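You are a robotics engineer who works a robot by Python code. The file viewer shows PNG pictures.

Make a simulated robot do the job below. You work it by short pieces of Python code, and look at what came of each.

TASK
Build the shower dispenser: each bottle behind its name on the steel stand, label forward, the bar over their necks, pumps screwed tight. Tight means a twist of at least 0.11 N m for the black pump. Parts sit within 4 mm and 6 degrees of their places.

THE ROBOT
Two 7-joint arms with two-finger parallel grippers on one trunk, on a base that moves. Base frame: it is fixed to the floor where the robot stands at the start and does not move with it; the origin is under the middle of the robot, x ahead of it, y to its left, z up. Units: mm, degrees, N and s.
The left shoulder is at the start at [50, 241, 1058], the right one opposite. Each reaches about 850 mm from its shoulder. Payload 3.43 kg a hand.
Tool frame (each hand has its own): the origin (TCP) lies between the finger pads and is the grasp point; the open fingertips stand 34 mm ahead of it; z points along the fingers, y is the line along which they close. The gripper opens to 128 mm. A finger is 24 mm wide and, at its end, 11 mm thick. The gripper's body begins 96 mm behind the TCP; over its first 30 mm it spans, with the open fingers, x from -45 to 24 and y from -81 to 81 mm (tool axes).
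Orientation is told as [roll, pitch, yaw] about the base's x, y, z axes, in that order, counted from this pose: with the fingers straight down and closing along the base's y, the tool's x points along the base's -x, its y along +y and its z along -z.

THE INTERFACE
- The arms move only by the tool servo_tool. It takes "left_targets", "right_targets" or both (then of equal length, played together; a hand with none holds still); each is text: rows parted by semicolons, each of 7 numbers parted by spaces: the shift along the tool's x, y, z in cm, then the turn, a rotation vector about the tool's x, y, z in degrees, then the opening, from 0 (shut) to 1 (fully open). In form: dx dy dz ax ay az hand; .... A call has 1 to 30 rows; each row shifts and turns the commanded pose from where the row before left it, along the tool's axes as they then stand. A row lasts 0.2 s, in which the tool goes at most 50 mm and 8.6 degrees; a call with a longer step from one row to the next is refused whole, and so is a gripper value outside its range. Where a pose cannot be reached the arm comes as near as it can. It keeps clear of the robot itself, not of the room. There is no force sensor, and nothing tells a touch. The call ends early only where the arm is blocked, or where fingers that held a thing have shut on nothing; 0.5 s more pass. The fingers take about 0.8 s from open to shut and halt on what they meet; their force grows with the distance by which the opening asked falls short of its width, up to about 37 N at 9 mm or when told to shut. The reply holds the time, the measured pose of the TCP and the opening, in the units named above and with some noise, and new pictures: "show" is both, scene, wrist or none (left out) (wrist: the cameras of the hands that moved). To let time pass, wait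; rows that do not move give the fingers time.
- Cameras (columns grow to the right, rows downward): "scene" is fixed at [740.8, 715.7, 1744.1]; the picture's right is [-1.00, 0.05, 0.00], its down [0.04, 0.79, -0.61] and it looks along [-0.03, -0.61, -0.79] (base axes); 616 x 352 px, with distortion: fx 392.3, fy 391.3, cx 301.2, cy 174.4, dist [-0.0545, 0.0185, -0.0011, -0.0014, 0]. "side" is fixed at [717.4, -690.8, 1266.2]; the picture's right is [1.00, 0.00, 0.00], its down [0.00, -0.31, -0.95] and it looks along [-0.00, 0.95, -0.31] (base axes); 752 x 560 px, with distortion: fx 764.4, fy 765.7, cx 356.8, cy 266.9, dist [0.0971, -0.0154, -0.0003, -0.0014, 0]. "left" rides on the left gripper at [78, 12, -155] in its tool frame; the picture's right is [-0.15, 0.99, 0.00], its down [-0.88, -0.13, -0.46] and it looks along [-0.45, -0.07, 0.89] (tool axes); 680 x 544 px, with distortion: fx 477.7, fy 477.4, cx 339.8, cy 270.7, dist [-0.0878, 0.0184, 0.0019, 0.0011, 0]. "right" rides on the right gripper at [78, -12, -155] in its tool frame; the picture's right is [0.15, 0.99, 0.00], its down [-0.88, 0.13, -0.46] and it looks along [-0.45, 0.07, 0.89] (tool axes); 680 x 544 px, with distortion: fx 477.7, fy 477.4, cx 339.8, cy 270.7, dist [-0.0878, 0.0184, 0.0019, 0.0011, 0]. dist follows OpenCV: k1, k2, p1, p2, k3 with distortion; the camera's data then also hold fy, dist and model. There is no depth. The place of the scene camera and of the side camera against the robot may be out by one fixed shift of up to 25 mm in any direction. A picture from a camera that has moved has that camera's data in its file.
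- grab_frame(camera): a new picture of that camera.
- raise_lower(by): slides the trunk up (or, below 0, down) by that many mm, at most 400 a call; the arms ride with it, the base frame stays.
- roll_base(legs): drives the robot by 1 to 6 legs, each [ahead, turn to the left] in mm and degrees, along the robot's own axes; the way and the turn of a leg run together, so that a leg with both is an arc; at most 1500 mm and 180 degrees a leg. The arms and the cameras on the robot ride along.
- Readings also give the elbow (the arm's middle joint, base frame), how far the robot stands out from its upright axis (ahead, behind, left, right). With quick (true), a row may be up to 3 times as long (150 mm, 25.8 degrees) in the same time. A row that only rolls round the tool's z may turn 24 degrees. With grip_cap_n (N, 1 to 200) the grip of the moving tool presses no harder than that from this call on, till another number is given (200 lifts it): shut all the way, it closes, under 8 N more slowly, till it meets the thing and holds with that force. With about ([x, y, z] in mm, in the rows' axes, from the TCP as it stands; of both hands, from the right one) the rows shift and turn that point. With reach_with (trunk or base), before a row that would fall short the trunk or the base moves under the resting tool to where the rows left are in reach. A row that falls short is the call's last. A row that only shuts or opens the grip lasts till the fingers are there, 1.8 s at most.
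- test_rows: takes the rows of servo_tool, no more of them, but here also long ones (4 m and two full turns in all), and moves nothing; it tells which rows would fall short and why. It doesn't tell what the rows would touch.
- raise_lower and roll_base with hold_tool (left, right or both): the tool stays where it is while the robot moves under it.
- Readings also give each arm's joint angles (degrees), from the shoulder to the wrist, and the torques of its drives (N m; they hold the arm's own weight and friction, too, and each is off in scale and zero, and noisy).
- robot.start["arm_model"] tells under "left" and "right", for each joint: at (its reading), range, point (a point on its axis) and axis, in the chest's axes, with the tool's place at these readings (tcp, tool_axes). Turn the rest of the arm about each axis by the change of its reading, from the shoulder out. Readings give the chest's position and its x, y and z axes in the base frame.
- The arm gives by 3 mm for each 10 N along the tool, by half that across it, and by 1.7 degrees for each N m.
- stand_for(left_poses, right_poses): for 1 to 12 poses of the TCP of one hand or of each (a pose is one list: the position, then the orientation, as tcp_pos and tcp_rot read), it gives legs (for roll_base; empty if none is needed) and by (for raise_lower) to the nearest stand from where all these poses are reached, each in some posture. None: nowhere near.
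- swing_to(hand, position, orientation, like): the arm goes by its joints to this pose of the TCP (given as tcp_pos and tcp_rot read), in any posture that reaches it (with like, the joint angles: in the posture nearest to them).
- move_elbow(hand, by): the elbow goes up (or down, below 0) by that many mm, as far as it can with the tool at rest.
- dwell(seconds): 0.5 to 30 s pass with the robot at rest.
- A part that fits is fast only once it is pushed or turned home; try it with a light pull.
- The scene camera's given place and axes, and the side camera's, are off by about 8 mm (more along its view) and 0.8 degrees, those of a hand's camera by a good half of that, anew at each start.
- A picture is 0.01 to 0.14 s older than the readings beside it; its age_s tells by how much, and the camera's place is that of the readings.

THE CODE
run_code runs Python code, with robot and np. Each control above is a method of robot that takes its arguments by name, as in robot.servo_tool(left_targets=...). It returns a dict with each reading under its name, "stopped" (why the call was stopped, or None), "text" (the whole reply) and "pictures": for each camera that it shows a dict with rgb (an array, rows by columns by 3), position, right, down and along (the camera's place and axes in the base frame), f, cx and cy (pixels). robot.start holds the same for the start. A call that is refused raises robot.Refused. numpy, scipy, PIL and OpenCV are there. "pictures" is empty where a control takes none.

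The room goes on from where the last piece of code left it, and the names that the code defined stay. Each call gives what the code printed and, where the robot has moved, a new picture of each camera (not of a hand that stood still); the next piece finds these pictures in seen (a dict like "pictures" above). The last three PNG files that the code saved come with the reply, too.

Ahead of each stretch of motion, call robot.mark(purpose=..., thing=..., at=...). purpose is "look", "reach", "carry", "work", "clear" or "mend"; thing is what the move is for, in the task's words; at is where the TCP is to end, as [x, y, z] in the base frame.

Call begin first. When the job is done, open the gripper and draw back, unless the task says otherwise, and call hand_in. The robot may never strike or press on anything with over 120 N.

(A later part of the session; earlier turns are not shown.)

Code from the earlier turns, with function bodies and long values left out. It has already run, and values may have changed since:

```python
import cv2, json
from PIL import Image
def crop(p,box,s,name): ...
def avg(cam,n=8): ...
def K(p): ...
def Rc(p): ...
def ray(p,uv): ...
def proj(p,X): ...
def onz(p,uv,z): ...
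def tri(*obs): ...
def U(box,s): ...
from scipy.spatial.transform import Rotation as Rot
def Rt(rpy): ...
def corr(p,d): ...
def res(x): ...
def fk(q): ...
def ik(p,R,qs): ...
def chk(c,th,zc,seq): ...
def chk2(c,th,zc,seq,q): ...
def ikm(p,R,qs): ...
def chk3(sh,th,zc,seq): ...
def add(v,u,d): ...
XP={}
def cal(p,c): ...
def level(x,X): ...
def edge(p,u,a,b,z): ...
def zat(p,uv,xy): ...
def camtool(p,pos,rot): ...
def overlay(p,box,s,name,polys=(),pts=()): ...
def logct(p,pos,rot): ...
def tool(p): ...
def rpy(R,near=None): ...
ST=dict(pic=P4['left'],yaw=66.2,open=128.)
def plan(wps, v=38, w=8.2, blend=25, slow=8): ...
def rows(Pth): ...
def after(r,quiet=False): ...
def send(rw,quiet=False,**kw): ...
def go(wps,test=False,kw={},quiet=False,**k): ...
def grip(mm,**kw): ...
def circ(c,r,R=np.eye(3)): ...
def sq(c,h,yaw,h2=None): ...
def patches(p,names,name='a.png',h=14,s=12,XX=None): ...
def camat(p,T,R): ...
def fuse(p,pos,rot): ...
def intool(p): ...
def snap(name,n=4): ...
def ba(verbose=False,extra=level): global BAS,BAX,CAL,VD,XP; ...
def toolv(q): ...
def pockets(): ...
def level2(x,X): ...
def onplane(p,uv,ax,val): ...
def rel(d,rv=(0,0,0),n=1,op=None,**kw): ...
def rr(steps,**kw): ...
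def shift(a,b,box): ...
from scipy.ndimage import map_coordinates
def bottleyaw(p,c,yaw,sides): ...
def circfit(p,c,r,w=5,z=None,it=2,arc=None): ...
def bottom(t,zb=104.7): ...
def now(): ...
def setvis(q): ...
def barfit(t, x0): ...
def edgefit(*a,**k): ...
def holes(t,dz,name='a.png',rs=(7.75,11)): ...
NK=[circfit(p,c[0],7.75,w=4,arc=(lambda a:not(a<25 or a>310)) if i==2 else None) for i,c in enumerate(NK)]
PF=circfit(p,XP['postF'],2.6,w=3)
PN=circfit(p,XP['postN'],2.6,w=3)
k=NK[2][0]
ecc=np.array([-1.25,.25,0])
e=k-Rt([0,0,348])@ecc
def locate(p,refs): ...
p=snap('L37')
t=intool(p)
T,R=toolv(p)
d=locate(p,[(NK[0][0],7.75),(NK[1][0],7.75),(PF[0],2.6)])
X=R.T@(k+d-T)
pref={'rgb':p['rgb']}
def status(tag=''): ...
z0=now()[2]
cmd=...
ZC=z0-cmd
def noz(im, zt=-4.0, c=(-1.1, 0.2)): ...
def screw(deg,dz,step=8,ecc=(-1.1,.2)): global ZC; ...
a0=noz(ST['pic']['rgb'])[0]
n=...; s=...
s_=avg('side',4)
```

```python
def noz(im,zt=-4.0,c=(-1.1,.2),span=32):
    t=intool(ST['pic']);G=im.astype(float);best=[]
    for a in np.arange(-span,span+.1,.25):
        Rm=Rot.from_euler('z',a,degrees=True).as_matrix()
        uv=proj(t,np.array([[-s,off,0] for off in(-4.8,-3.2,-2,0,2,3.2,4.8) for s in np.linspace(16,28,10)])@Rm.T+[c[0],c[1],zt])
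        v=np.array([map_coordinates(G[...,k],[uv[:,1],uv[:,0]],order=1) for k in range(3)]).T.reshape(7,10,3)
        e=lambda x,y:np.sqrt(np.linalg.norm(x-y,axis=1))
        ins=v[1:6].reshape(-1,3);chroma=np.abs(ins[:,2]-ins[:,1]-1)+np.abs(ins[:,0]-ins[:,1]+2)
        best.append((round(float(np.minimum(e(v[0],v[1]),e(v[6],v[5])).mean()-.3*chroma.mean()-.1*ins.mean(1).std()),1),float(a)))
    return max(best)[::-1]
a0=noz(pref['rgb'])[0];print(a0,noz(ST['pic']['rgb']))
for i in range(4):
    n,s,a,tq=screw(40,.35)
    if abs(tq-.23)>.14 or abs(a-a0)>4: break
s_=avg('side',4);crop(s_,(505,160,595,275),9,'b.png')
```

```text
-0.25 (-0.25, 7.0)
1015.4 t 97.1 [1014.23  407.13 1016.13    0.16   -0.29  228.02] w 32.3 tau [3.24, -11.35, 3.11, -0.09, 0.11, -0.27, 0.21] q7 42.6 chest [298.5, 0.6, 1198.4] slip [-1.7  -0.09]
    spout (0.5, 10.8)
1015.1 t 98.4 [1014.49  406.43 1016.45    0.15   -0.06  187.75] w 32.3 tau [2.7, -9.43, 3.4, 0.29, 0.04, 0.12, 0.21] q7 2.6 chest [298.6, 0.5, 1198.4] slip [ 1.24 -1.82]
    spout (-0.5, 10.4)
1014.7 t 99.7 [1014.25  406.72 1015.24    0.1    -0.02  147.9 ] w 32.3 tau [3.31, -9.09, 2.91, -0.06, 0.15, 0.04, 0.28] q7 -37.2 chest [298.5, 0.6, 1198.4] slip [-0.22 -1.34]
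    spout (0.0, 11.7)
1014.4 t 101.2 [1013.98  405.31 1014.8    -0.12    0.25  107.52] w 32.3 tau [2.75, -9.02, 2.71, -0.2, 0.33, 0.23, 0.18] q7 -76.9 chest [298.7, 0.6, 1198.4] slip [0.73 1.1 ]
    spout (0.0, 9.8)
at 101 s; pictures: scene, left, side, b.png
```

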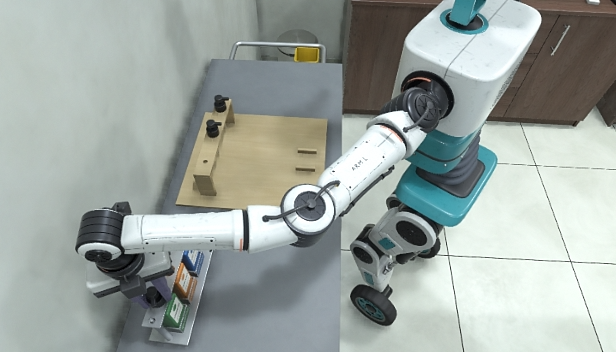

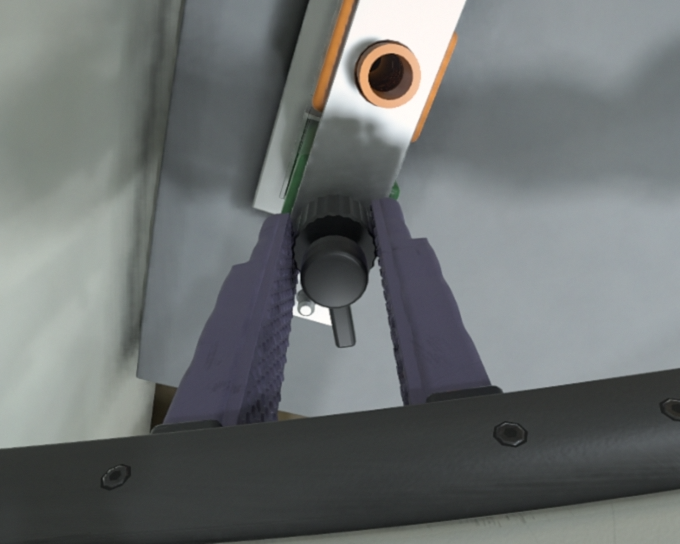

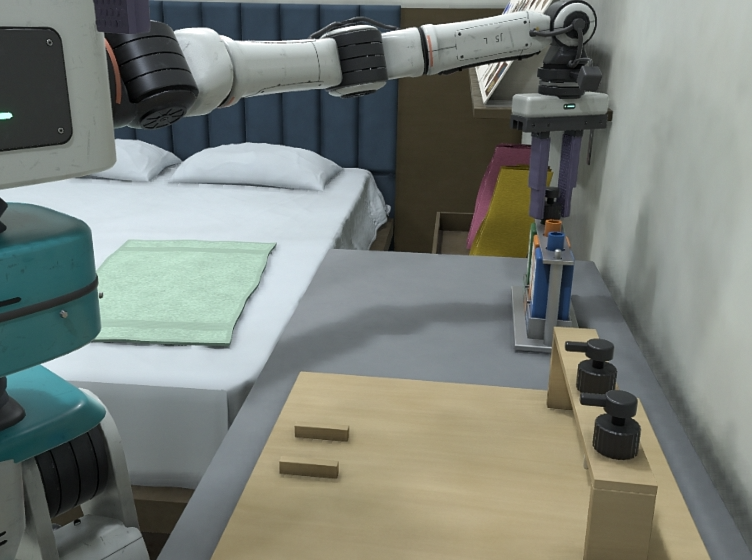

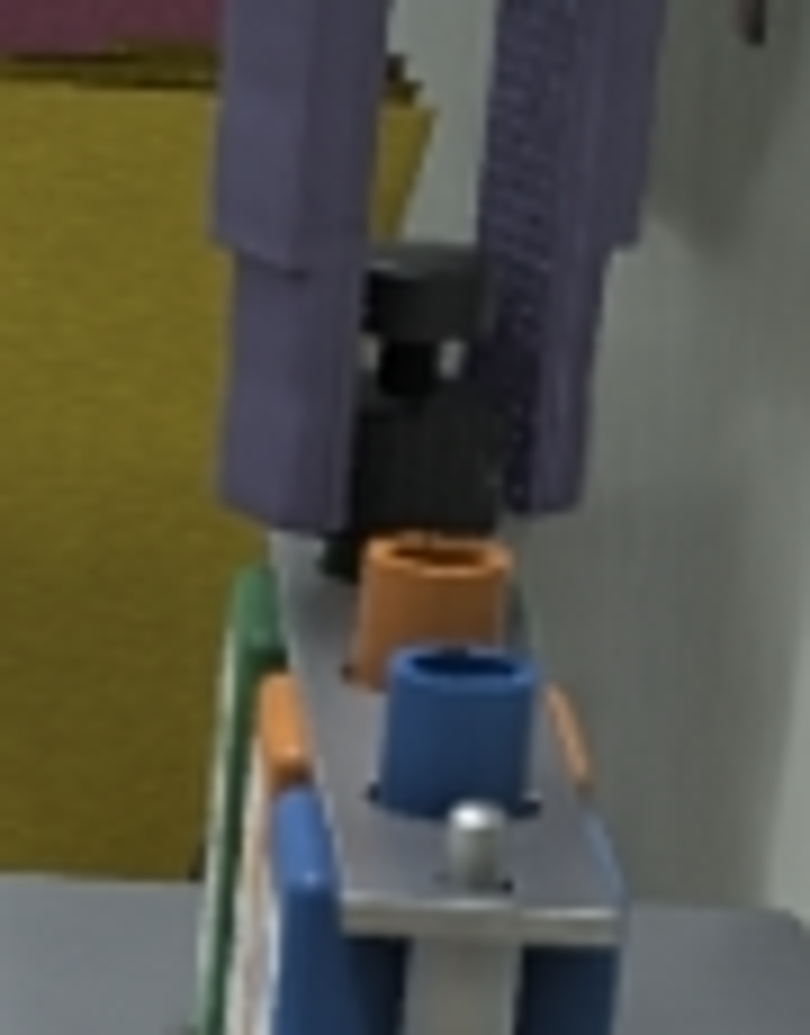

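```python
for i in range(3):
    n,s,a,tq=screw(30,.3)
    if abs(tq-.23)>.14 or abs(a-a0)>4: break
s_=avg('side',4);crop(s_,(505,160,595,275),9,'b.png')
```

```text
1014.1 t 102.6 [1014.11  406.11 1014.32    0.19    0.27   77.84] w 32.3 tau [3.56, -7.66, 3.3, 0.43, 0.1, 0.33, 0.26] q7 -107.2 chest [298.8, 0.8, 1198.3] slip [-0.2 -0.3]
    spout (0.25, 11.3)
1013.8 t 103.8 [1013.7   404.99 1014.32    0.14    0.36   47.86] w 32.3 tau [2.56, -7.51, 2.66, -0.06, 0.26, 0.45, 0.15] q7 -137.0 chest [298.7, 0.6, 1198.4] slip [-0.28 -1.09]
    spout (-0.25, 10.5)
1013.5 t 104.9 [1012.53  404.73 1014.56    0.01    0.09   17.75] w 32.3 tau [2.63, -7.04, 3.02, -0.27, 0.29, 0.2, 0.18] q7 -166.7 chest [298.6, 0.6, 1198.4] slip [ 0.02 -0.98]
    spout (-0.25, 8.3)
at 105 s; pictures: scene, left, side, b.png
```

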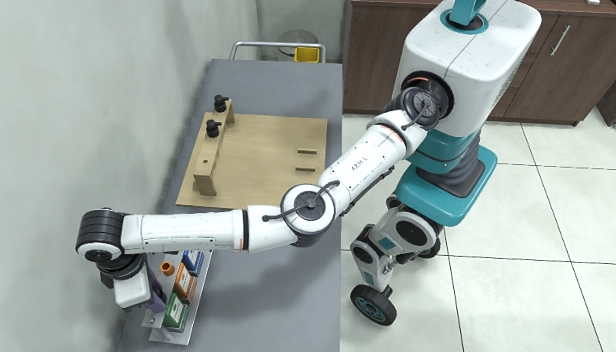

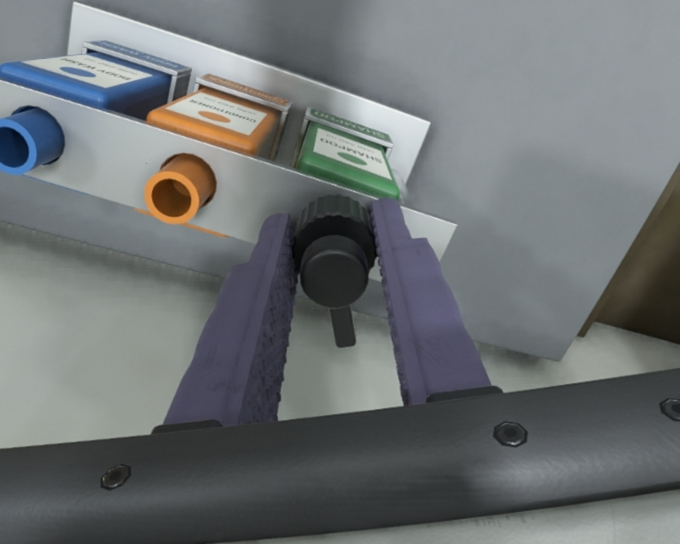

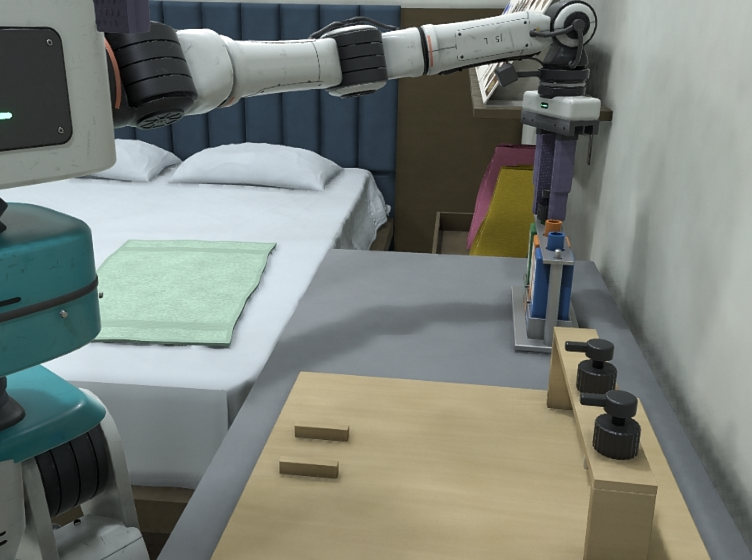

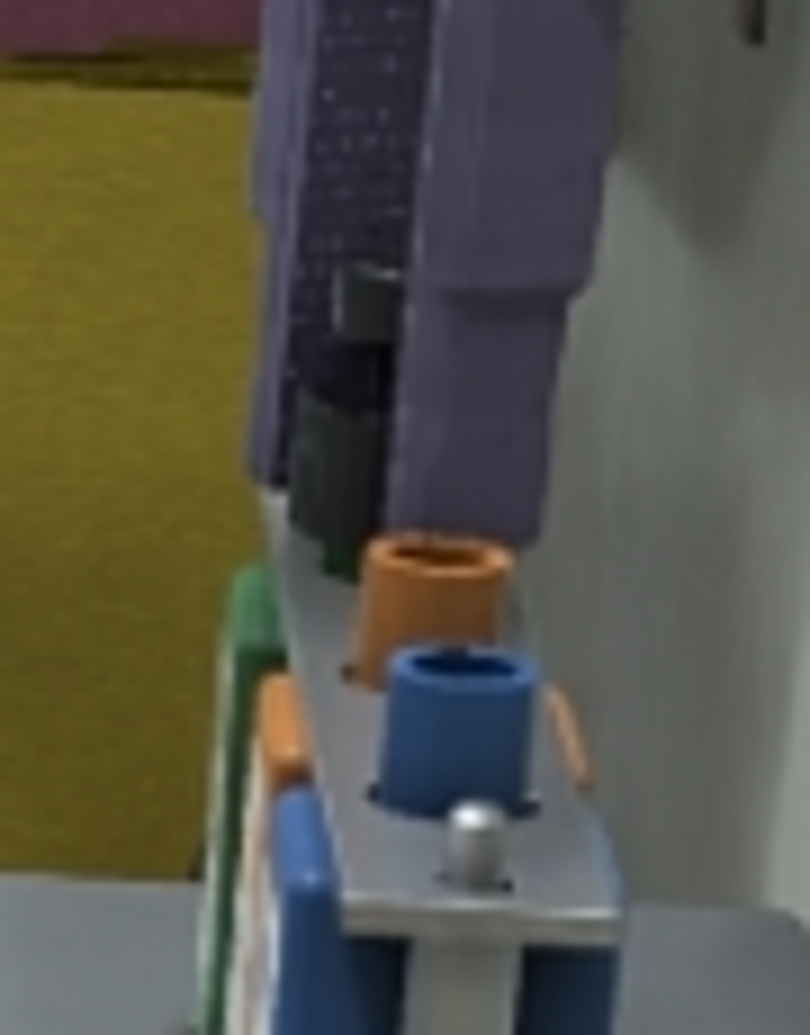

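```python
def rewind(deg,lift=47):
    m=int(np.ceil((deg-16)/23.5))
    rr([[0,0,-.5,0,0,0,40],[0,0,-2,0,0,0,48],[0,0,-14.5],[0,0,-20],[0,0,-(lift-37)+2,0,0,-8],[0,0,-2,0,0,-8]]+[[0,0,0,0,0,-(deg-16)/m]]*m)
zpre=now()[2]
rewind(331)
p=snap('L38');t=intool(p);T,R=toolv(p)
c=circfit(p,[1013.5,406,zpre+4.8],11.9,w=4);print(c)
overlay(p,(260,140,410,300),7,'a.png',[circ(c[0],c[1]),circ(c[0]-[0,0,44.7],16.5)])
s_=avg('side',4);overlay(cal(s_,'side'),(505,160,595,275),9,'b.png',[circ(c[0]+[0,0,1],11.5),circ(c[0]-[0,0,45],16.5)])
```

```text
t 110.0 pose [1013.09  406.18 1059.52   -0.14   -0.12  348.84] read [1013.3, 407.3, 1059.7] [-0.1, -0.1, -11.2] w 47.6 
 q [101.3, 87.3, -75.2, 41.3, -109.7, 107.2, 162.0] tau [4.06, -2.63, 3.34, 1.24, 0.12, 0.05, 0.26] chest [300.0, 0.2, 1201.1] None
(array([1015.2 ,  405.42, 1019.36]), np.float64(11.47), 0.13)
at 110 s; pictures: scene, left, side, a.png, b.png
```

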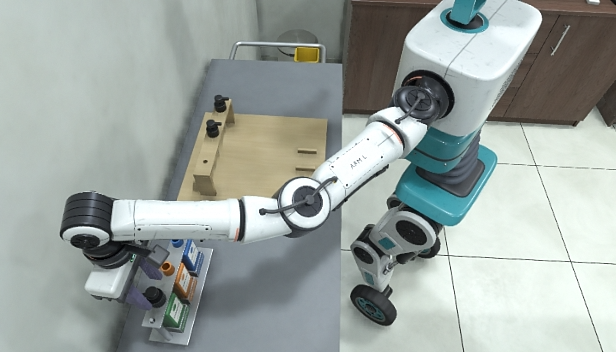

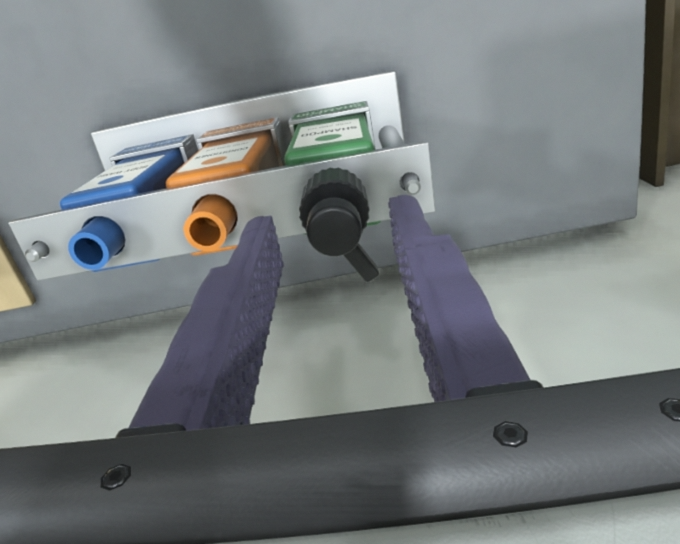

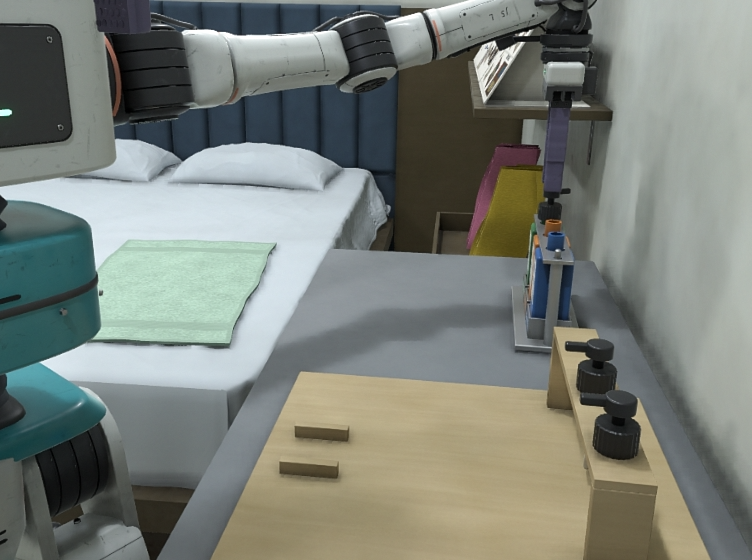

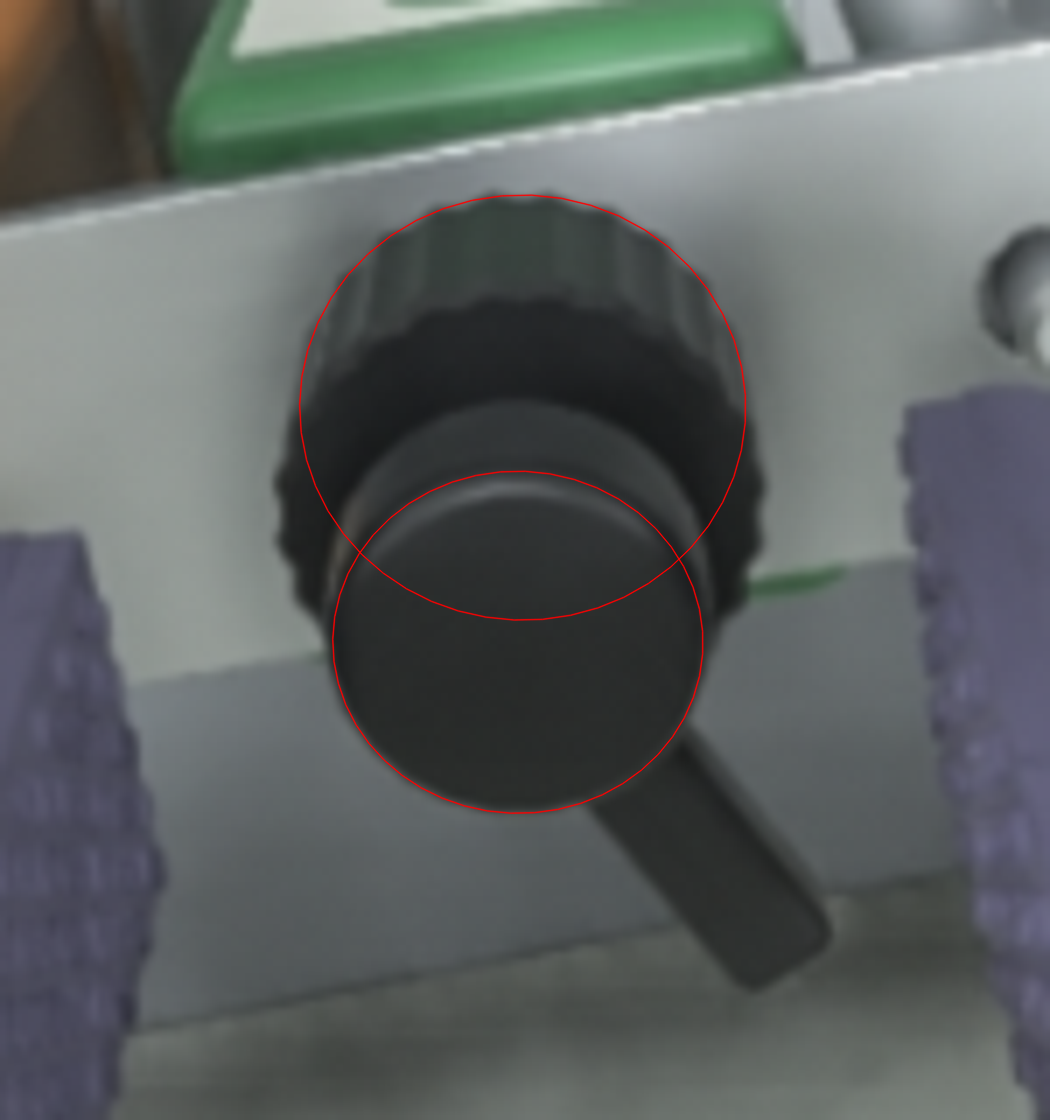

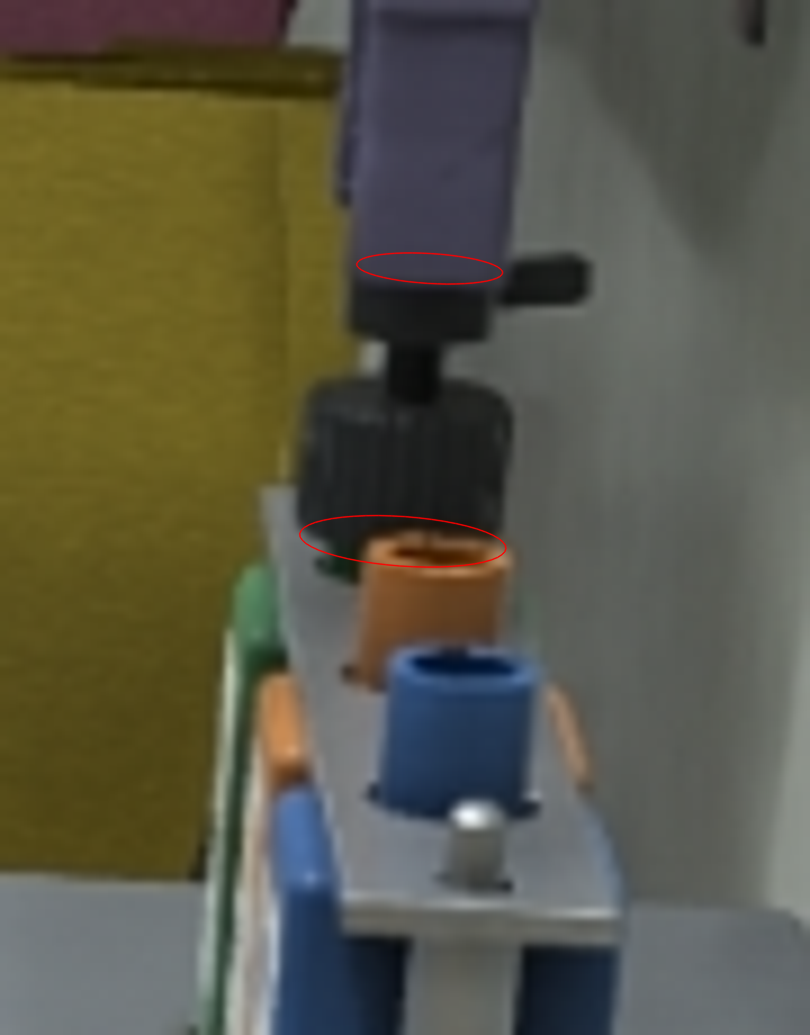

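```python
g=c[0];n=now()
go([[g[0],g[1],1045,0,0,350,46],[g[0],g[1],1015.3,0,0,350,43]],v=25,slow=5,blend=5)
p=snap('L39');t=intool(p);zh=now()[2]-g[2];ch=circfit(t,[0,0,zh],11.7,w=5,arc=lambda a:70<a<290);print('head in tool',ch)
d=np.clip(ch[0][:2]*.7,-1.5,1.5)
rr([[d[0],d[1],0,0,0,0,38],[0,0,0,0,0,0,0]],grip_cap_n=12)
p=snap('L40');t=intool(p);zh=now()[2]-g[2];ch=circfit(t,[0,0,zh],11.7,w=5,arc=lambda a:70<a<290);print('head in tool',ch)
pref={'rgb':p['rgb']};print(noz(p['rgb'],c=ch[0][:2],span=45))
```

```text
t 111.2 pose [1013.34  405.63 1014.9    -0.18    0.45  349.79] read [1012.7, 405.9, 1014.0] [-0.2, 0.5, -10.2] w 44.3 
 q [93.4, 89.5, -79.7, 43.4, -100.0, 99.9, 165.0] tau [3.93, 0.2, 3.63, 0.53, 0.19, 0.03, 0.27] chest [300.0, 0.2, 1201.1] None
head in tool (array([-0.78,  0.67, -4.46]), np.float64(11.72), 0.06)
t 112.6 pose [1014.82  405.47 1014.97   -0.24    0.48  349.82] read [1014.4, 406.3, 1015.1] [-0.2, 0.5, -10.2] w 32.3 
 q [93.5, 89.1, -79.6, 42.6, -100.2, 99.9, 164.6] tau [3.52, 0.39, 3.48, 0.39, 0.05, 0.15, 0.22] chest [300.0, 0.2, 1201.1] None
head in tool (array([ 0.4 ,  0.26, -4.39]), np.float64(11.76), 0.07)
(-28.75, 6.0)
at 113 s; pictures: scene, left, side
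```

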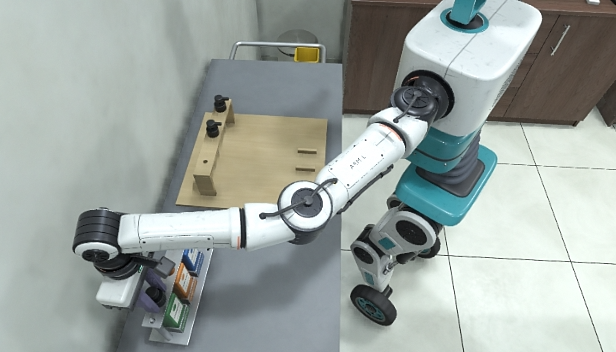

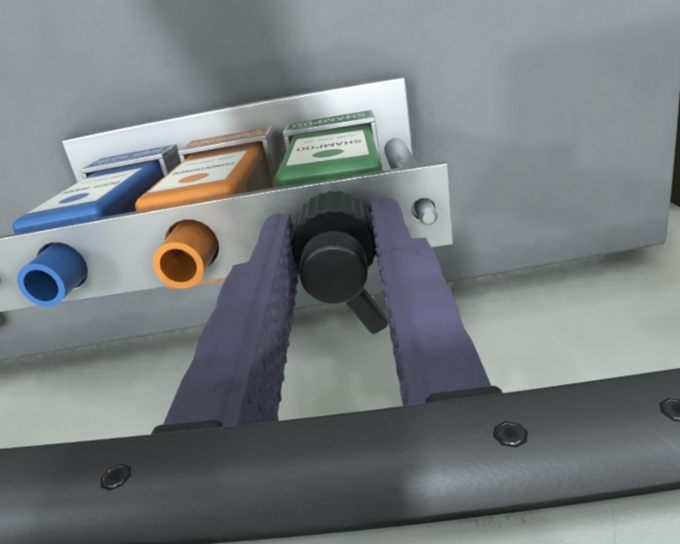

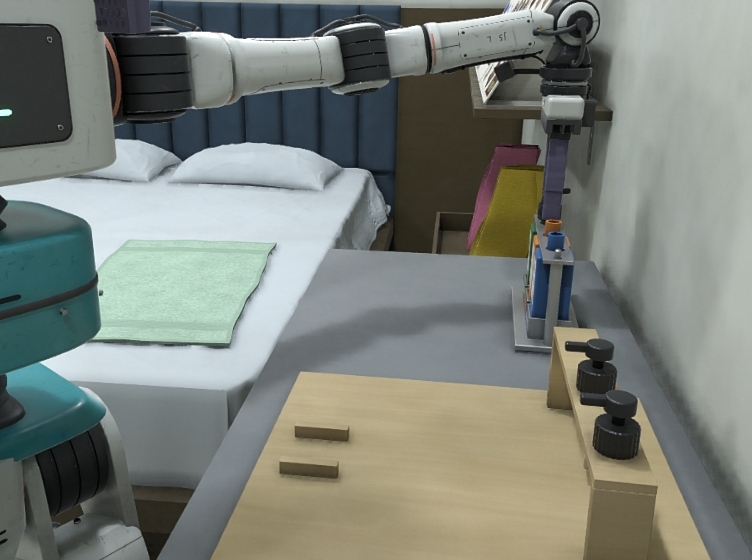

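```python
def screw(deg,dz,step=8.2,ecc=(0,0),**kw):
    global ZC
    m=int(np.ceil(abs(deg)/step));ZC-=dz
    rr([[0,0,dz/m,0,0,deg/m]]*m,quiet=True,about=[float(ecc[0]),float(ecc[1]),0],**kw);r=ST['r'];n=now();a=noz(ST['pic']['rgb'],c=ecc,span=45)
    print(round(ZC,1),'t',r['time'],n.round(2),'w',r['left_gripper_width'],'tau',r['left_joint torques'],'q7',r['left_joint angles'][6],'spout',a);return n,a[0],r['left_joint torques'][6]
ZC=now()[2];ecc=(.4,.2);a0=-28.75
for i in range(13):
    n,a,tq=screw(24,.2+(.5 if i==0 else 0),ecc=ecc,grip_cap_n=8)
    if tq<.12 or abs(a-a0)>2.5 or ST['r']['stopped']: break
s_=avg('side',4);crop(s_,(505,160,595,275),9,'b.png')
```

```text
1014.3 t 113.6 [1014.53  405.39 1015.99   -0.05    0.35  326.04] w 32.3 tau [3.07, 0.62, 2.93, 0.07, 0.32, 0.05, 0.28] q7 141.4 spout (-28.5, 6.2)
1014.1 t 114.6 [1014.47  404.66 1015.42   -0.22   -0.12  302.01] w 32.3 tau [4.01, -0.23, 3.11, 0.1, 0.55, 0.37, 0.14] q7 117.1 spout (-29.0, 8.1)
1013.9 t 115.5 [1014.12  405.26 1014.79   -0.12    0.03  277.9 ] w 32.3 tau [2.71, 1.35, 3.29, 0.29, 0.3, 0.18, 0.2] q7 93.3 spout (-28.75, 5.2)
1013.7 t 116.4 [1013.08  406.48 1015.42   -0.09   -0.09  253.8 ] w 32.3 tau [2.61, 2.07, 3.15, -0.28, -0.03, 0.05, 0.17] q7 69.1 spout (-29.0, 6.8)
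1013.5 t 117.3 [1012.98  406.16 1014.92   -0.02    0.02  229.83] w 32.3 tau [2.85, 1.89, 3.23, -0.46, -0.14, 0.09, 0.2] q7 45.3 spout (-28.5, 8.4)
1013.3 t 118.2 [1013.08  406.5  1014.49    0.     -0.38  206.01] w 32.3 tau [2.82, 2.61, 3.14, 0.03, 0.38, 0.31, 0.16] q7 21.1 spout (-28.5, 6.6)
1013.1 t 119.1 [1014.79  406.85 1014.82   -0.02   -0.54  181.86] w 32.3 tau [3.27, 2.19, 3.38, 0.32, 0.47, -0.17, 0.16] q7 -3.4 spout (-29.25, 7.3)
1012.9 t 120.0 [1014.23  406.4  1014.35   -0.03   -0.19  157.86] w 32.3 tau [2.98, 2.96, 3.15, 0.1, 0.1, 0.03, 0.19] q7 -26.8 spout (-29.5, 9.0)
1012.7 t 121.2 [1013.9   406.64 1013.77    0.26   -0.13  133.81] w 32.3 tau [3.47, 2.94, 3.26, -0.02, 0.45, 0.11, 0.19] q7 -51.2 spout (-29.5, 8.4)
1012.5 t 122.2 [1013.76  406.5  1013.21    0.12    0.13  109.9 ] w 32.3 tau [2.81, 3.68, 2.9, -0.38, 0.11, 0.05, 0.15] q7 -75.0 spout (-29.5, 6.5)
1012.3 t 123.1 [1014.72  405.32 1013.63    0.32    0.01   86.09] w 32.3 tau [3.62, 3.12, 3.13, -0.13, 0.14, 0.26, 0.19] q7 -99.1 spout (-30.25, 9.0)
1012.1 t 124.0 [1014.24  405.52 1013.75    0.1    -0.07   61.81] w 32.3 tau [2.66, 4.17, 3.4, 0.35, 0.27, 0.18, 0.2] q7 -122.8 spout (-29.75, 8.4)
1011.9 t 124.9 [1014.9   405.6  1013.14    0.21    0.24   38.19] w 32.3 tau [3.02, 4.52, 2.85, 0.4, 0.29, 0.09, 0.16] q7 -146.9 spout (-30.0, 8.0)
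at 125 s; pictures: scene, left, side, b.png
```

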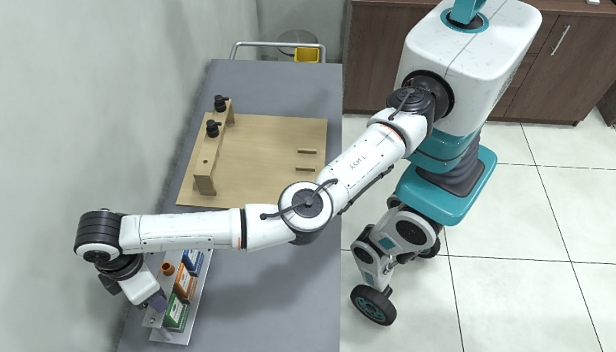

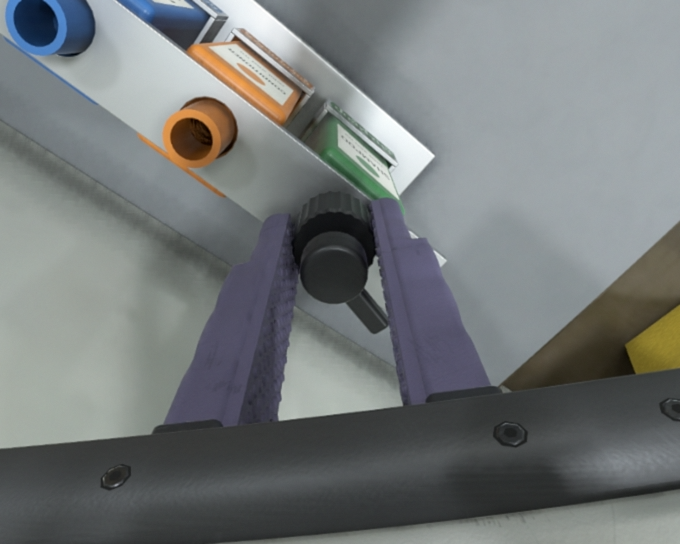

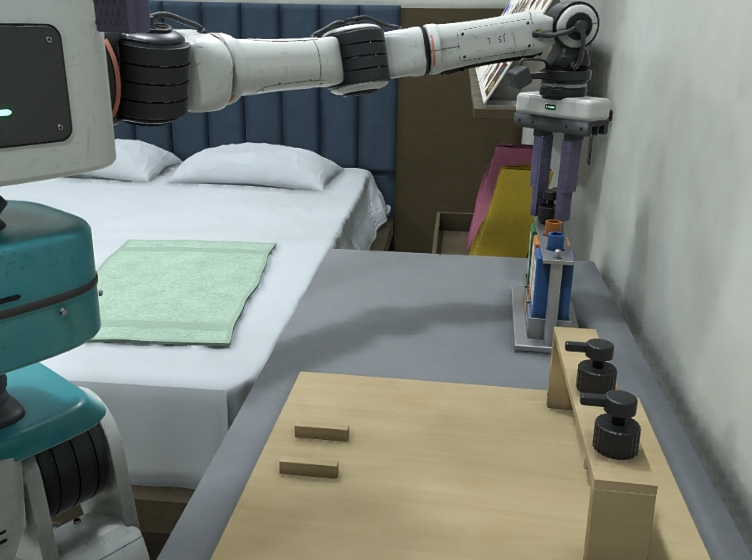

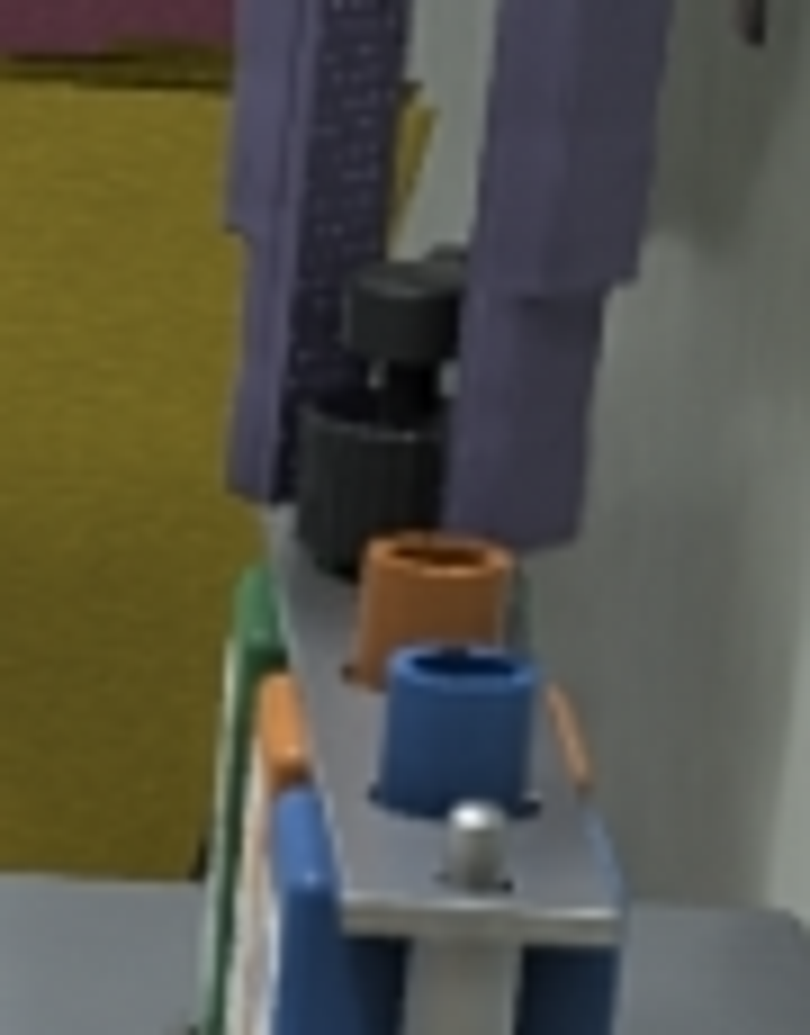

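```python
n,a,tq=screw(21,.15,ecc=ecc)
if tq>.1 and abs(a+30)<2.5:
    zpre=now()[2]
    rewind(235)
    p=snap('L41');t=intool(p);T,R=toolv(p)
    c=circfit(p,[1014.3,405.7,zpre+4.0],11.8,w=4,arc=lambda a:150<a<360);print(c)
    overlay(p,(260,130,410,290),7,'a.png',[circ(c[0],c[1]),circ(c[0]-[0,0,44.7],16.5)])
    s_=avg('side',4);overlay(cal(s_,'side'),(505,160,595,275),9,'b.png',[circ(c[0]+[0,0,1],11.5),circ(c[0]-[0,0,45],16.5)])
```

```text
1011.7 t 125.8 [1014.31  405.84 1012.43    0.07    0.22   16.99] w 32.3 tau [2.93, 4.58, 3.17, -0.26, 0.23, 0.22, 0.24] q7 -167.9 spout (-29.5, 5.9)
t 129.7 pose [1014.65  406.9  1058.66   -0.06   -0.28  252.2 ] read [1014.7, 407.4, 1058.3] [-0.1, -0.3, -107.8] w 48.2 
 q [78.2, 85.3, -46.5, 39.2, -115.9, 108.8, 63.6] tau [4.66, 4.49, 3.02, 1.35, 0.02, 0.12, 0.18] chest [299.9, 0.3, 1201.1] None
(array([1013.23,  405.29, 1016.43]), np.float64(11.79), 0.04)
at 130 s; pictures: scene, left, side, a.png, b.png
```

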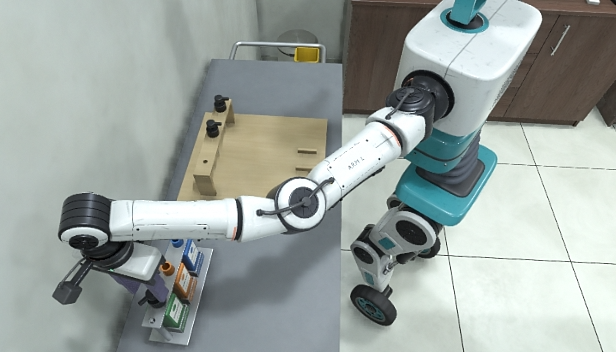

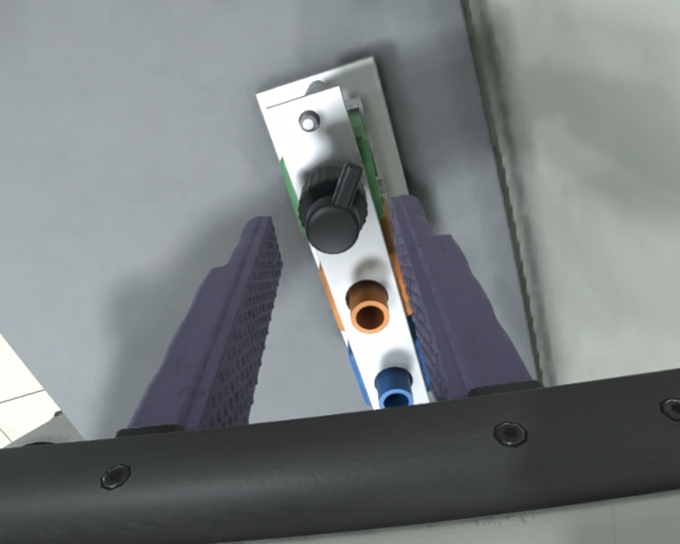

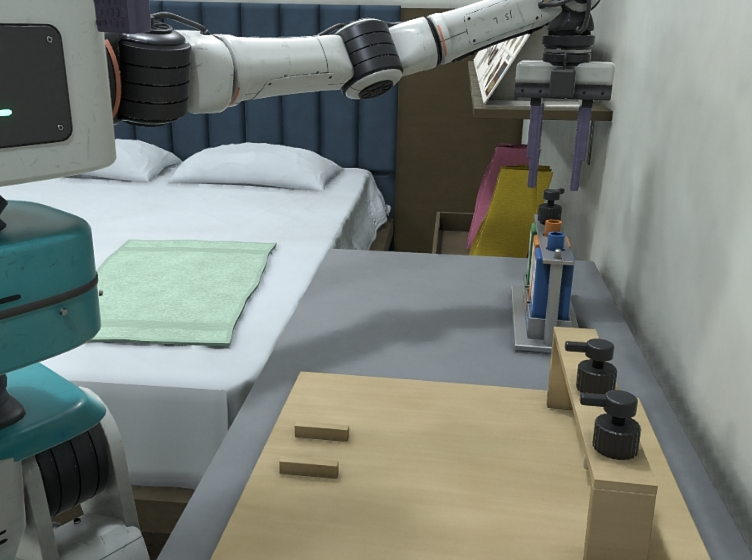

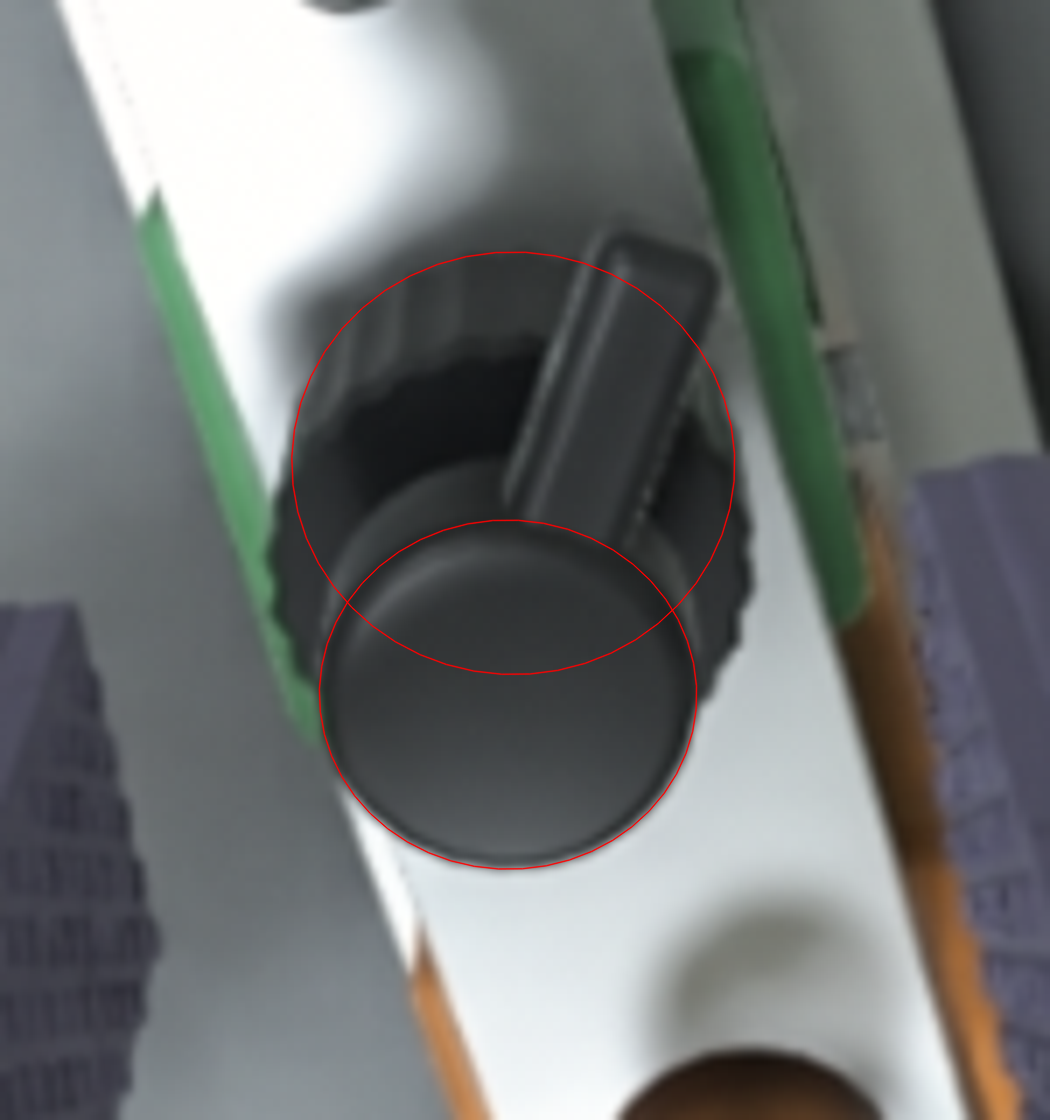

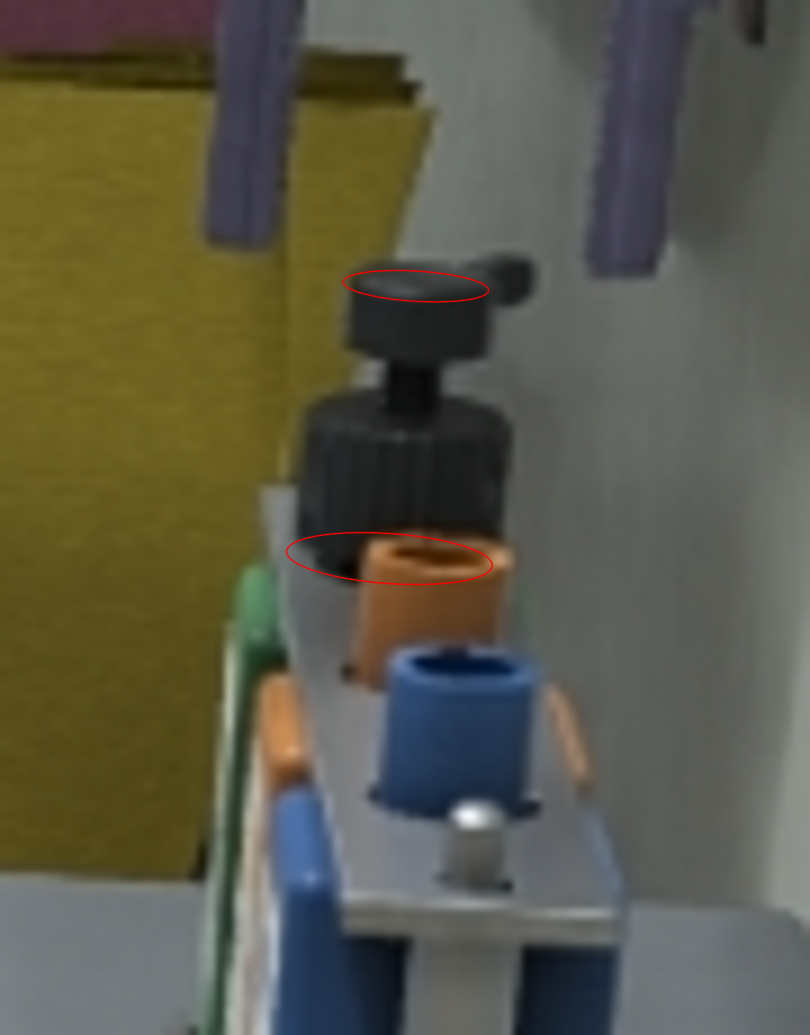

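```python
def regrip(g,yaw,zt,cap=8):
    global ZC
    go([[g[0],g[1],zt+30,0,0,yaw,46],[g[0],g[1],zt,0,0,yaw,43]],v=25,slow=5,blend=5,quiet=True)
    p=avg('left',3);t=intool(p);zh=now()[2]-g[2];ch=circfit(t,[0,0,zh],11.7,w=5,arc=lambda a:70<a<290);print(now().round(2),'head in tool',ch)
    d=np.clip(ch[0][:2]*.6,-1.5,1.5)
    rr([[d[0],d[1],0,0,0,0,38],[0,0,0,0,0,0,0]],grip_cap_n=cap)
    p=avg('left',3);t=intool(p);zh=now()[2]-g[2];ch=circfit(t,[0,0,zh],11.7,w=5,arc=lambda a:70<a<290);print('head in tool',ch);ZC=now()[2]
    return tuple(np.clip(ch[0][:2],-1.5,1.5)*[1,.5]),p
ecc,p=regrip(c[0]+[.4,.2,0],250,1012.8)
def strip(ims,name='a.png',box=(285,165,395,360),s=2.5):
    ims=[np.array(Image.fromarray((255*(i/255.)**.7).astype(np.uint8)).crop(box).resize((int((box[2]-box[0])*s),int((box[3]-box[1])*s)),Image.BICUBIC)) for i in ims]
    while len(ims)%5: ims.append(ims[0]*0)
    Image.fromarray(np.vstack([np.hstack(ims[i:i+5]) for i in range(0,len(ims),5)])).save(name)
ims=[p['rgb']]
for i,dg in enumerate([32,16,16,16,16,16]):
    n,a,tq=screw(dg,dg/125+(.3 if i==0 else 0),ecc=ecc);ims.append(ST['pic']['rgb'])
    if tq<.11 or ST['r']['stopped']: break
strip(ims)
```

```text
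[1013.87  404.45 1011.44   -0.27   -0.11  249.87] head in tool (array([ 1.06, -0.05, -4.99]), np.float64(11.83), 0.04)
t 132.4 pose [1013.96  405.07 1012.16   -0.3    -0.21  249.9 ] read [1012.4, 405.2, 1011.5] [-0.3, -0.2, -110.1] w 32.1 
 q [66.0, 89.8, -53.2, 43.9, -99.4, 99.1, 65.3] tau [3.84, 8.17, 3.7, 0.01, 0.11, 0.04, 0.23] chest [300.0, 0.2, 1201.1] None
head in tool (array([-0.27,  0.1 , -4.27]), np.float64(11.88), 0.05)
1011.6 t 133.6 [1013.87  405.58 1012.2    -0.31   -0.36  217.9 ] w 32.1 tau [4.38, 8.25, 4.01, 0.06, 0.12, -0.12, 0.19] q7 32.9 spout (15.0, -0.3)
1011.5 t 134.4 [1014.19  405.61 1012.06   -0.29   -0.13  201.78] w 32.1 tau [3.73, 9.14, 3.61, 0.59, 0.54, -0.2, 0.17] q7 17.4 spout (18.0, -0.3)
1011.4 t 135.2 [1014.73  405.26 1011.8    -0.37   -0.03  186.15] w 31.9 tau [3.76, 8.89, 3.87, 0.69, 0.37, 0.0, 0.16] q7 2.0 spout (-22.5, -0.1)
1011.2 t 136.0 [1015.21  405.7  1011.77   -0.22   -0.19  170.2 ] w 32.6 tau [4.54, 7.54, 4.49, 0.55, 0.62, -0.13, 0.01] q7 -14.1 spout (-16.25, -0.7)
at 136 s; pictures: scene, left, side, a.png
```

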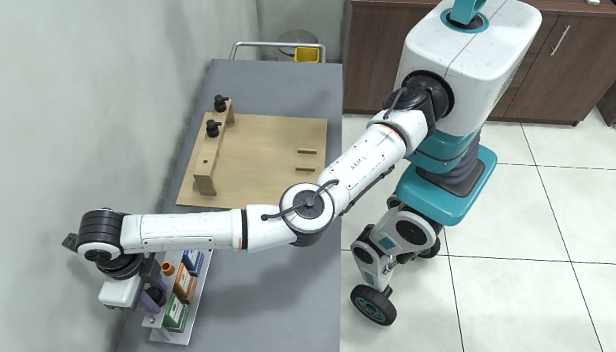

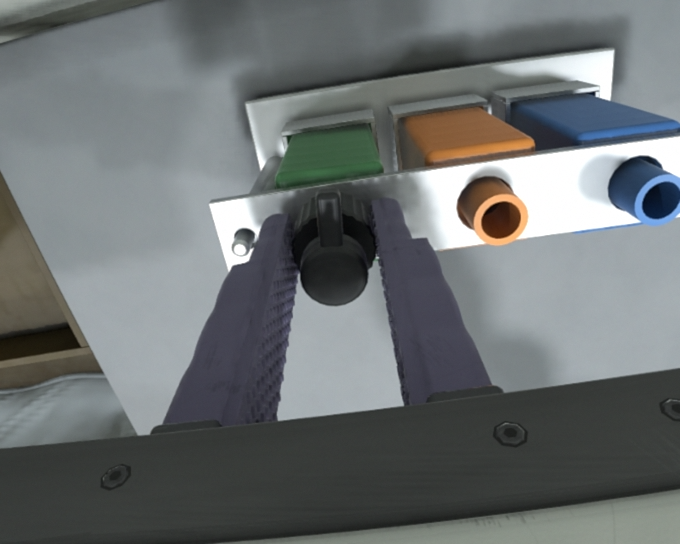

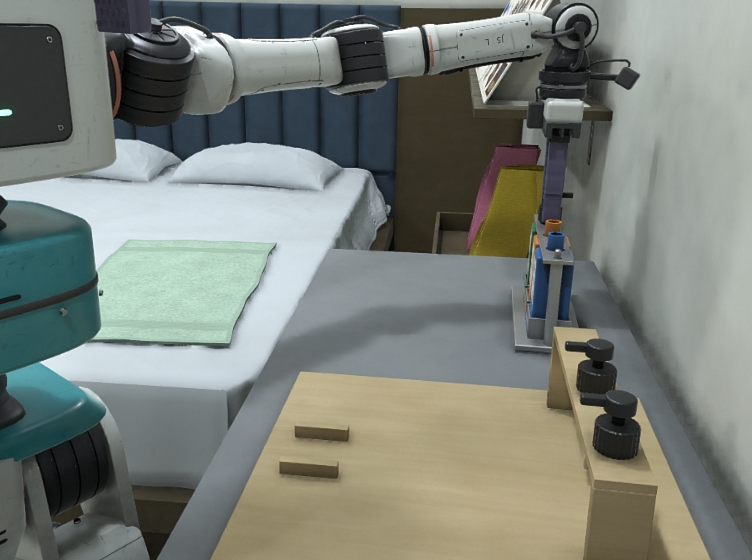

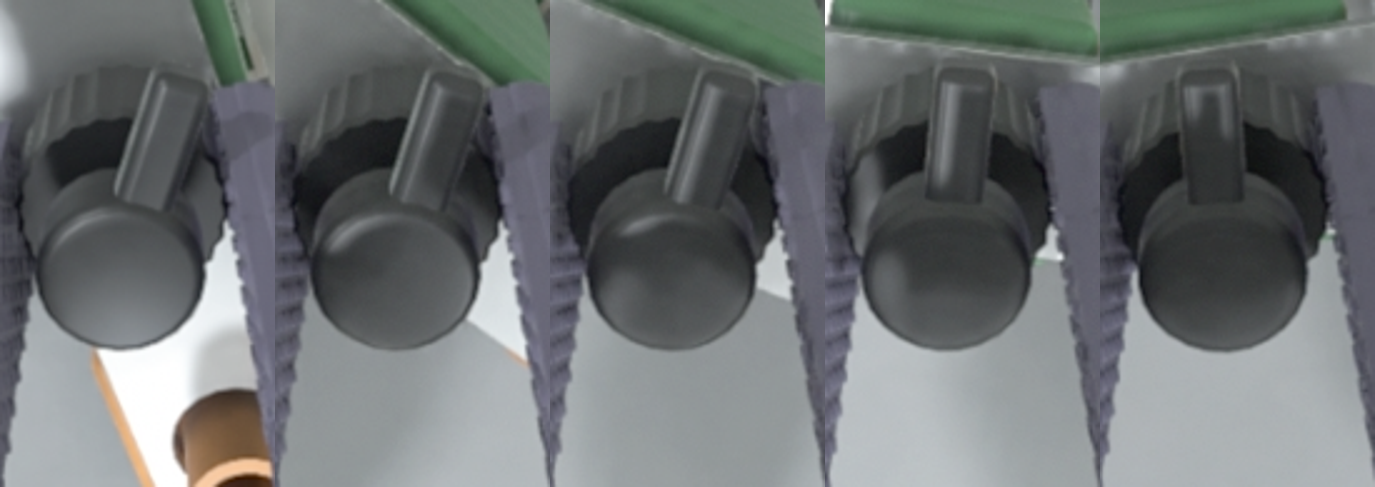

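```python
T0=np.mean([.2,.18,.27,.24,.17,.25,.24,.18,.2,.29,.22,.25,.25,.25,.22,.27,.27,.29,.28,.19,.21,.21,.25,.25,.27,.25,.26,.2,.26,.2,.18,.18,.17,.21,.22,.31,.24,.24,.23,.21,.26,.19,.26,.27,.18]);print('zero',T0)
def hold(n):
    v=[]
    for i in range(n):
        r=robot.dwell(seconds=.5);v.append(r['left_joint torques'][6])
    after(r,quiet=True);print('twist',(T0-np.array(v)).round(2),round(T0-np.mean(v),3));return v
hold(3)
ims.append(avg('left',3)['rgb']);strip(ims[-5:])
```

```text
zero 0.23155555555555551
twist [0.13 0.16 0.12] 0.138
at 137 s; pictures: scene, side, a.png
```

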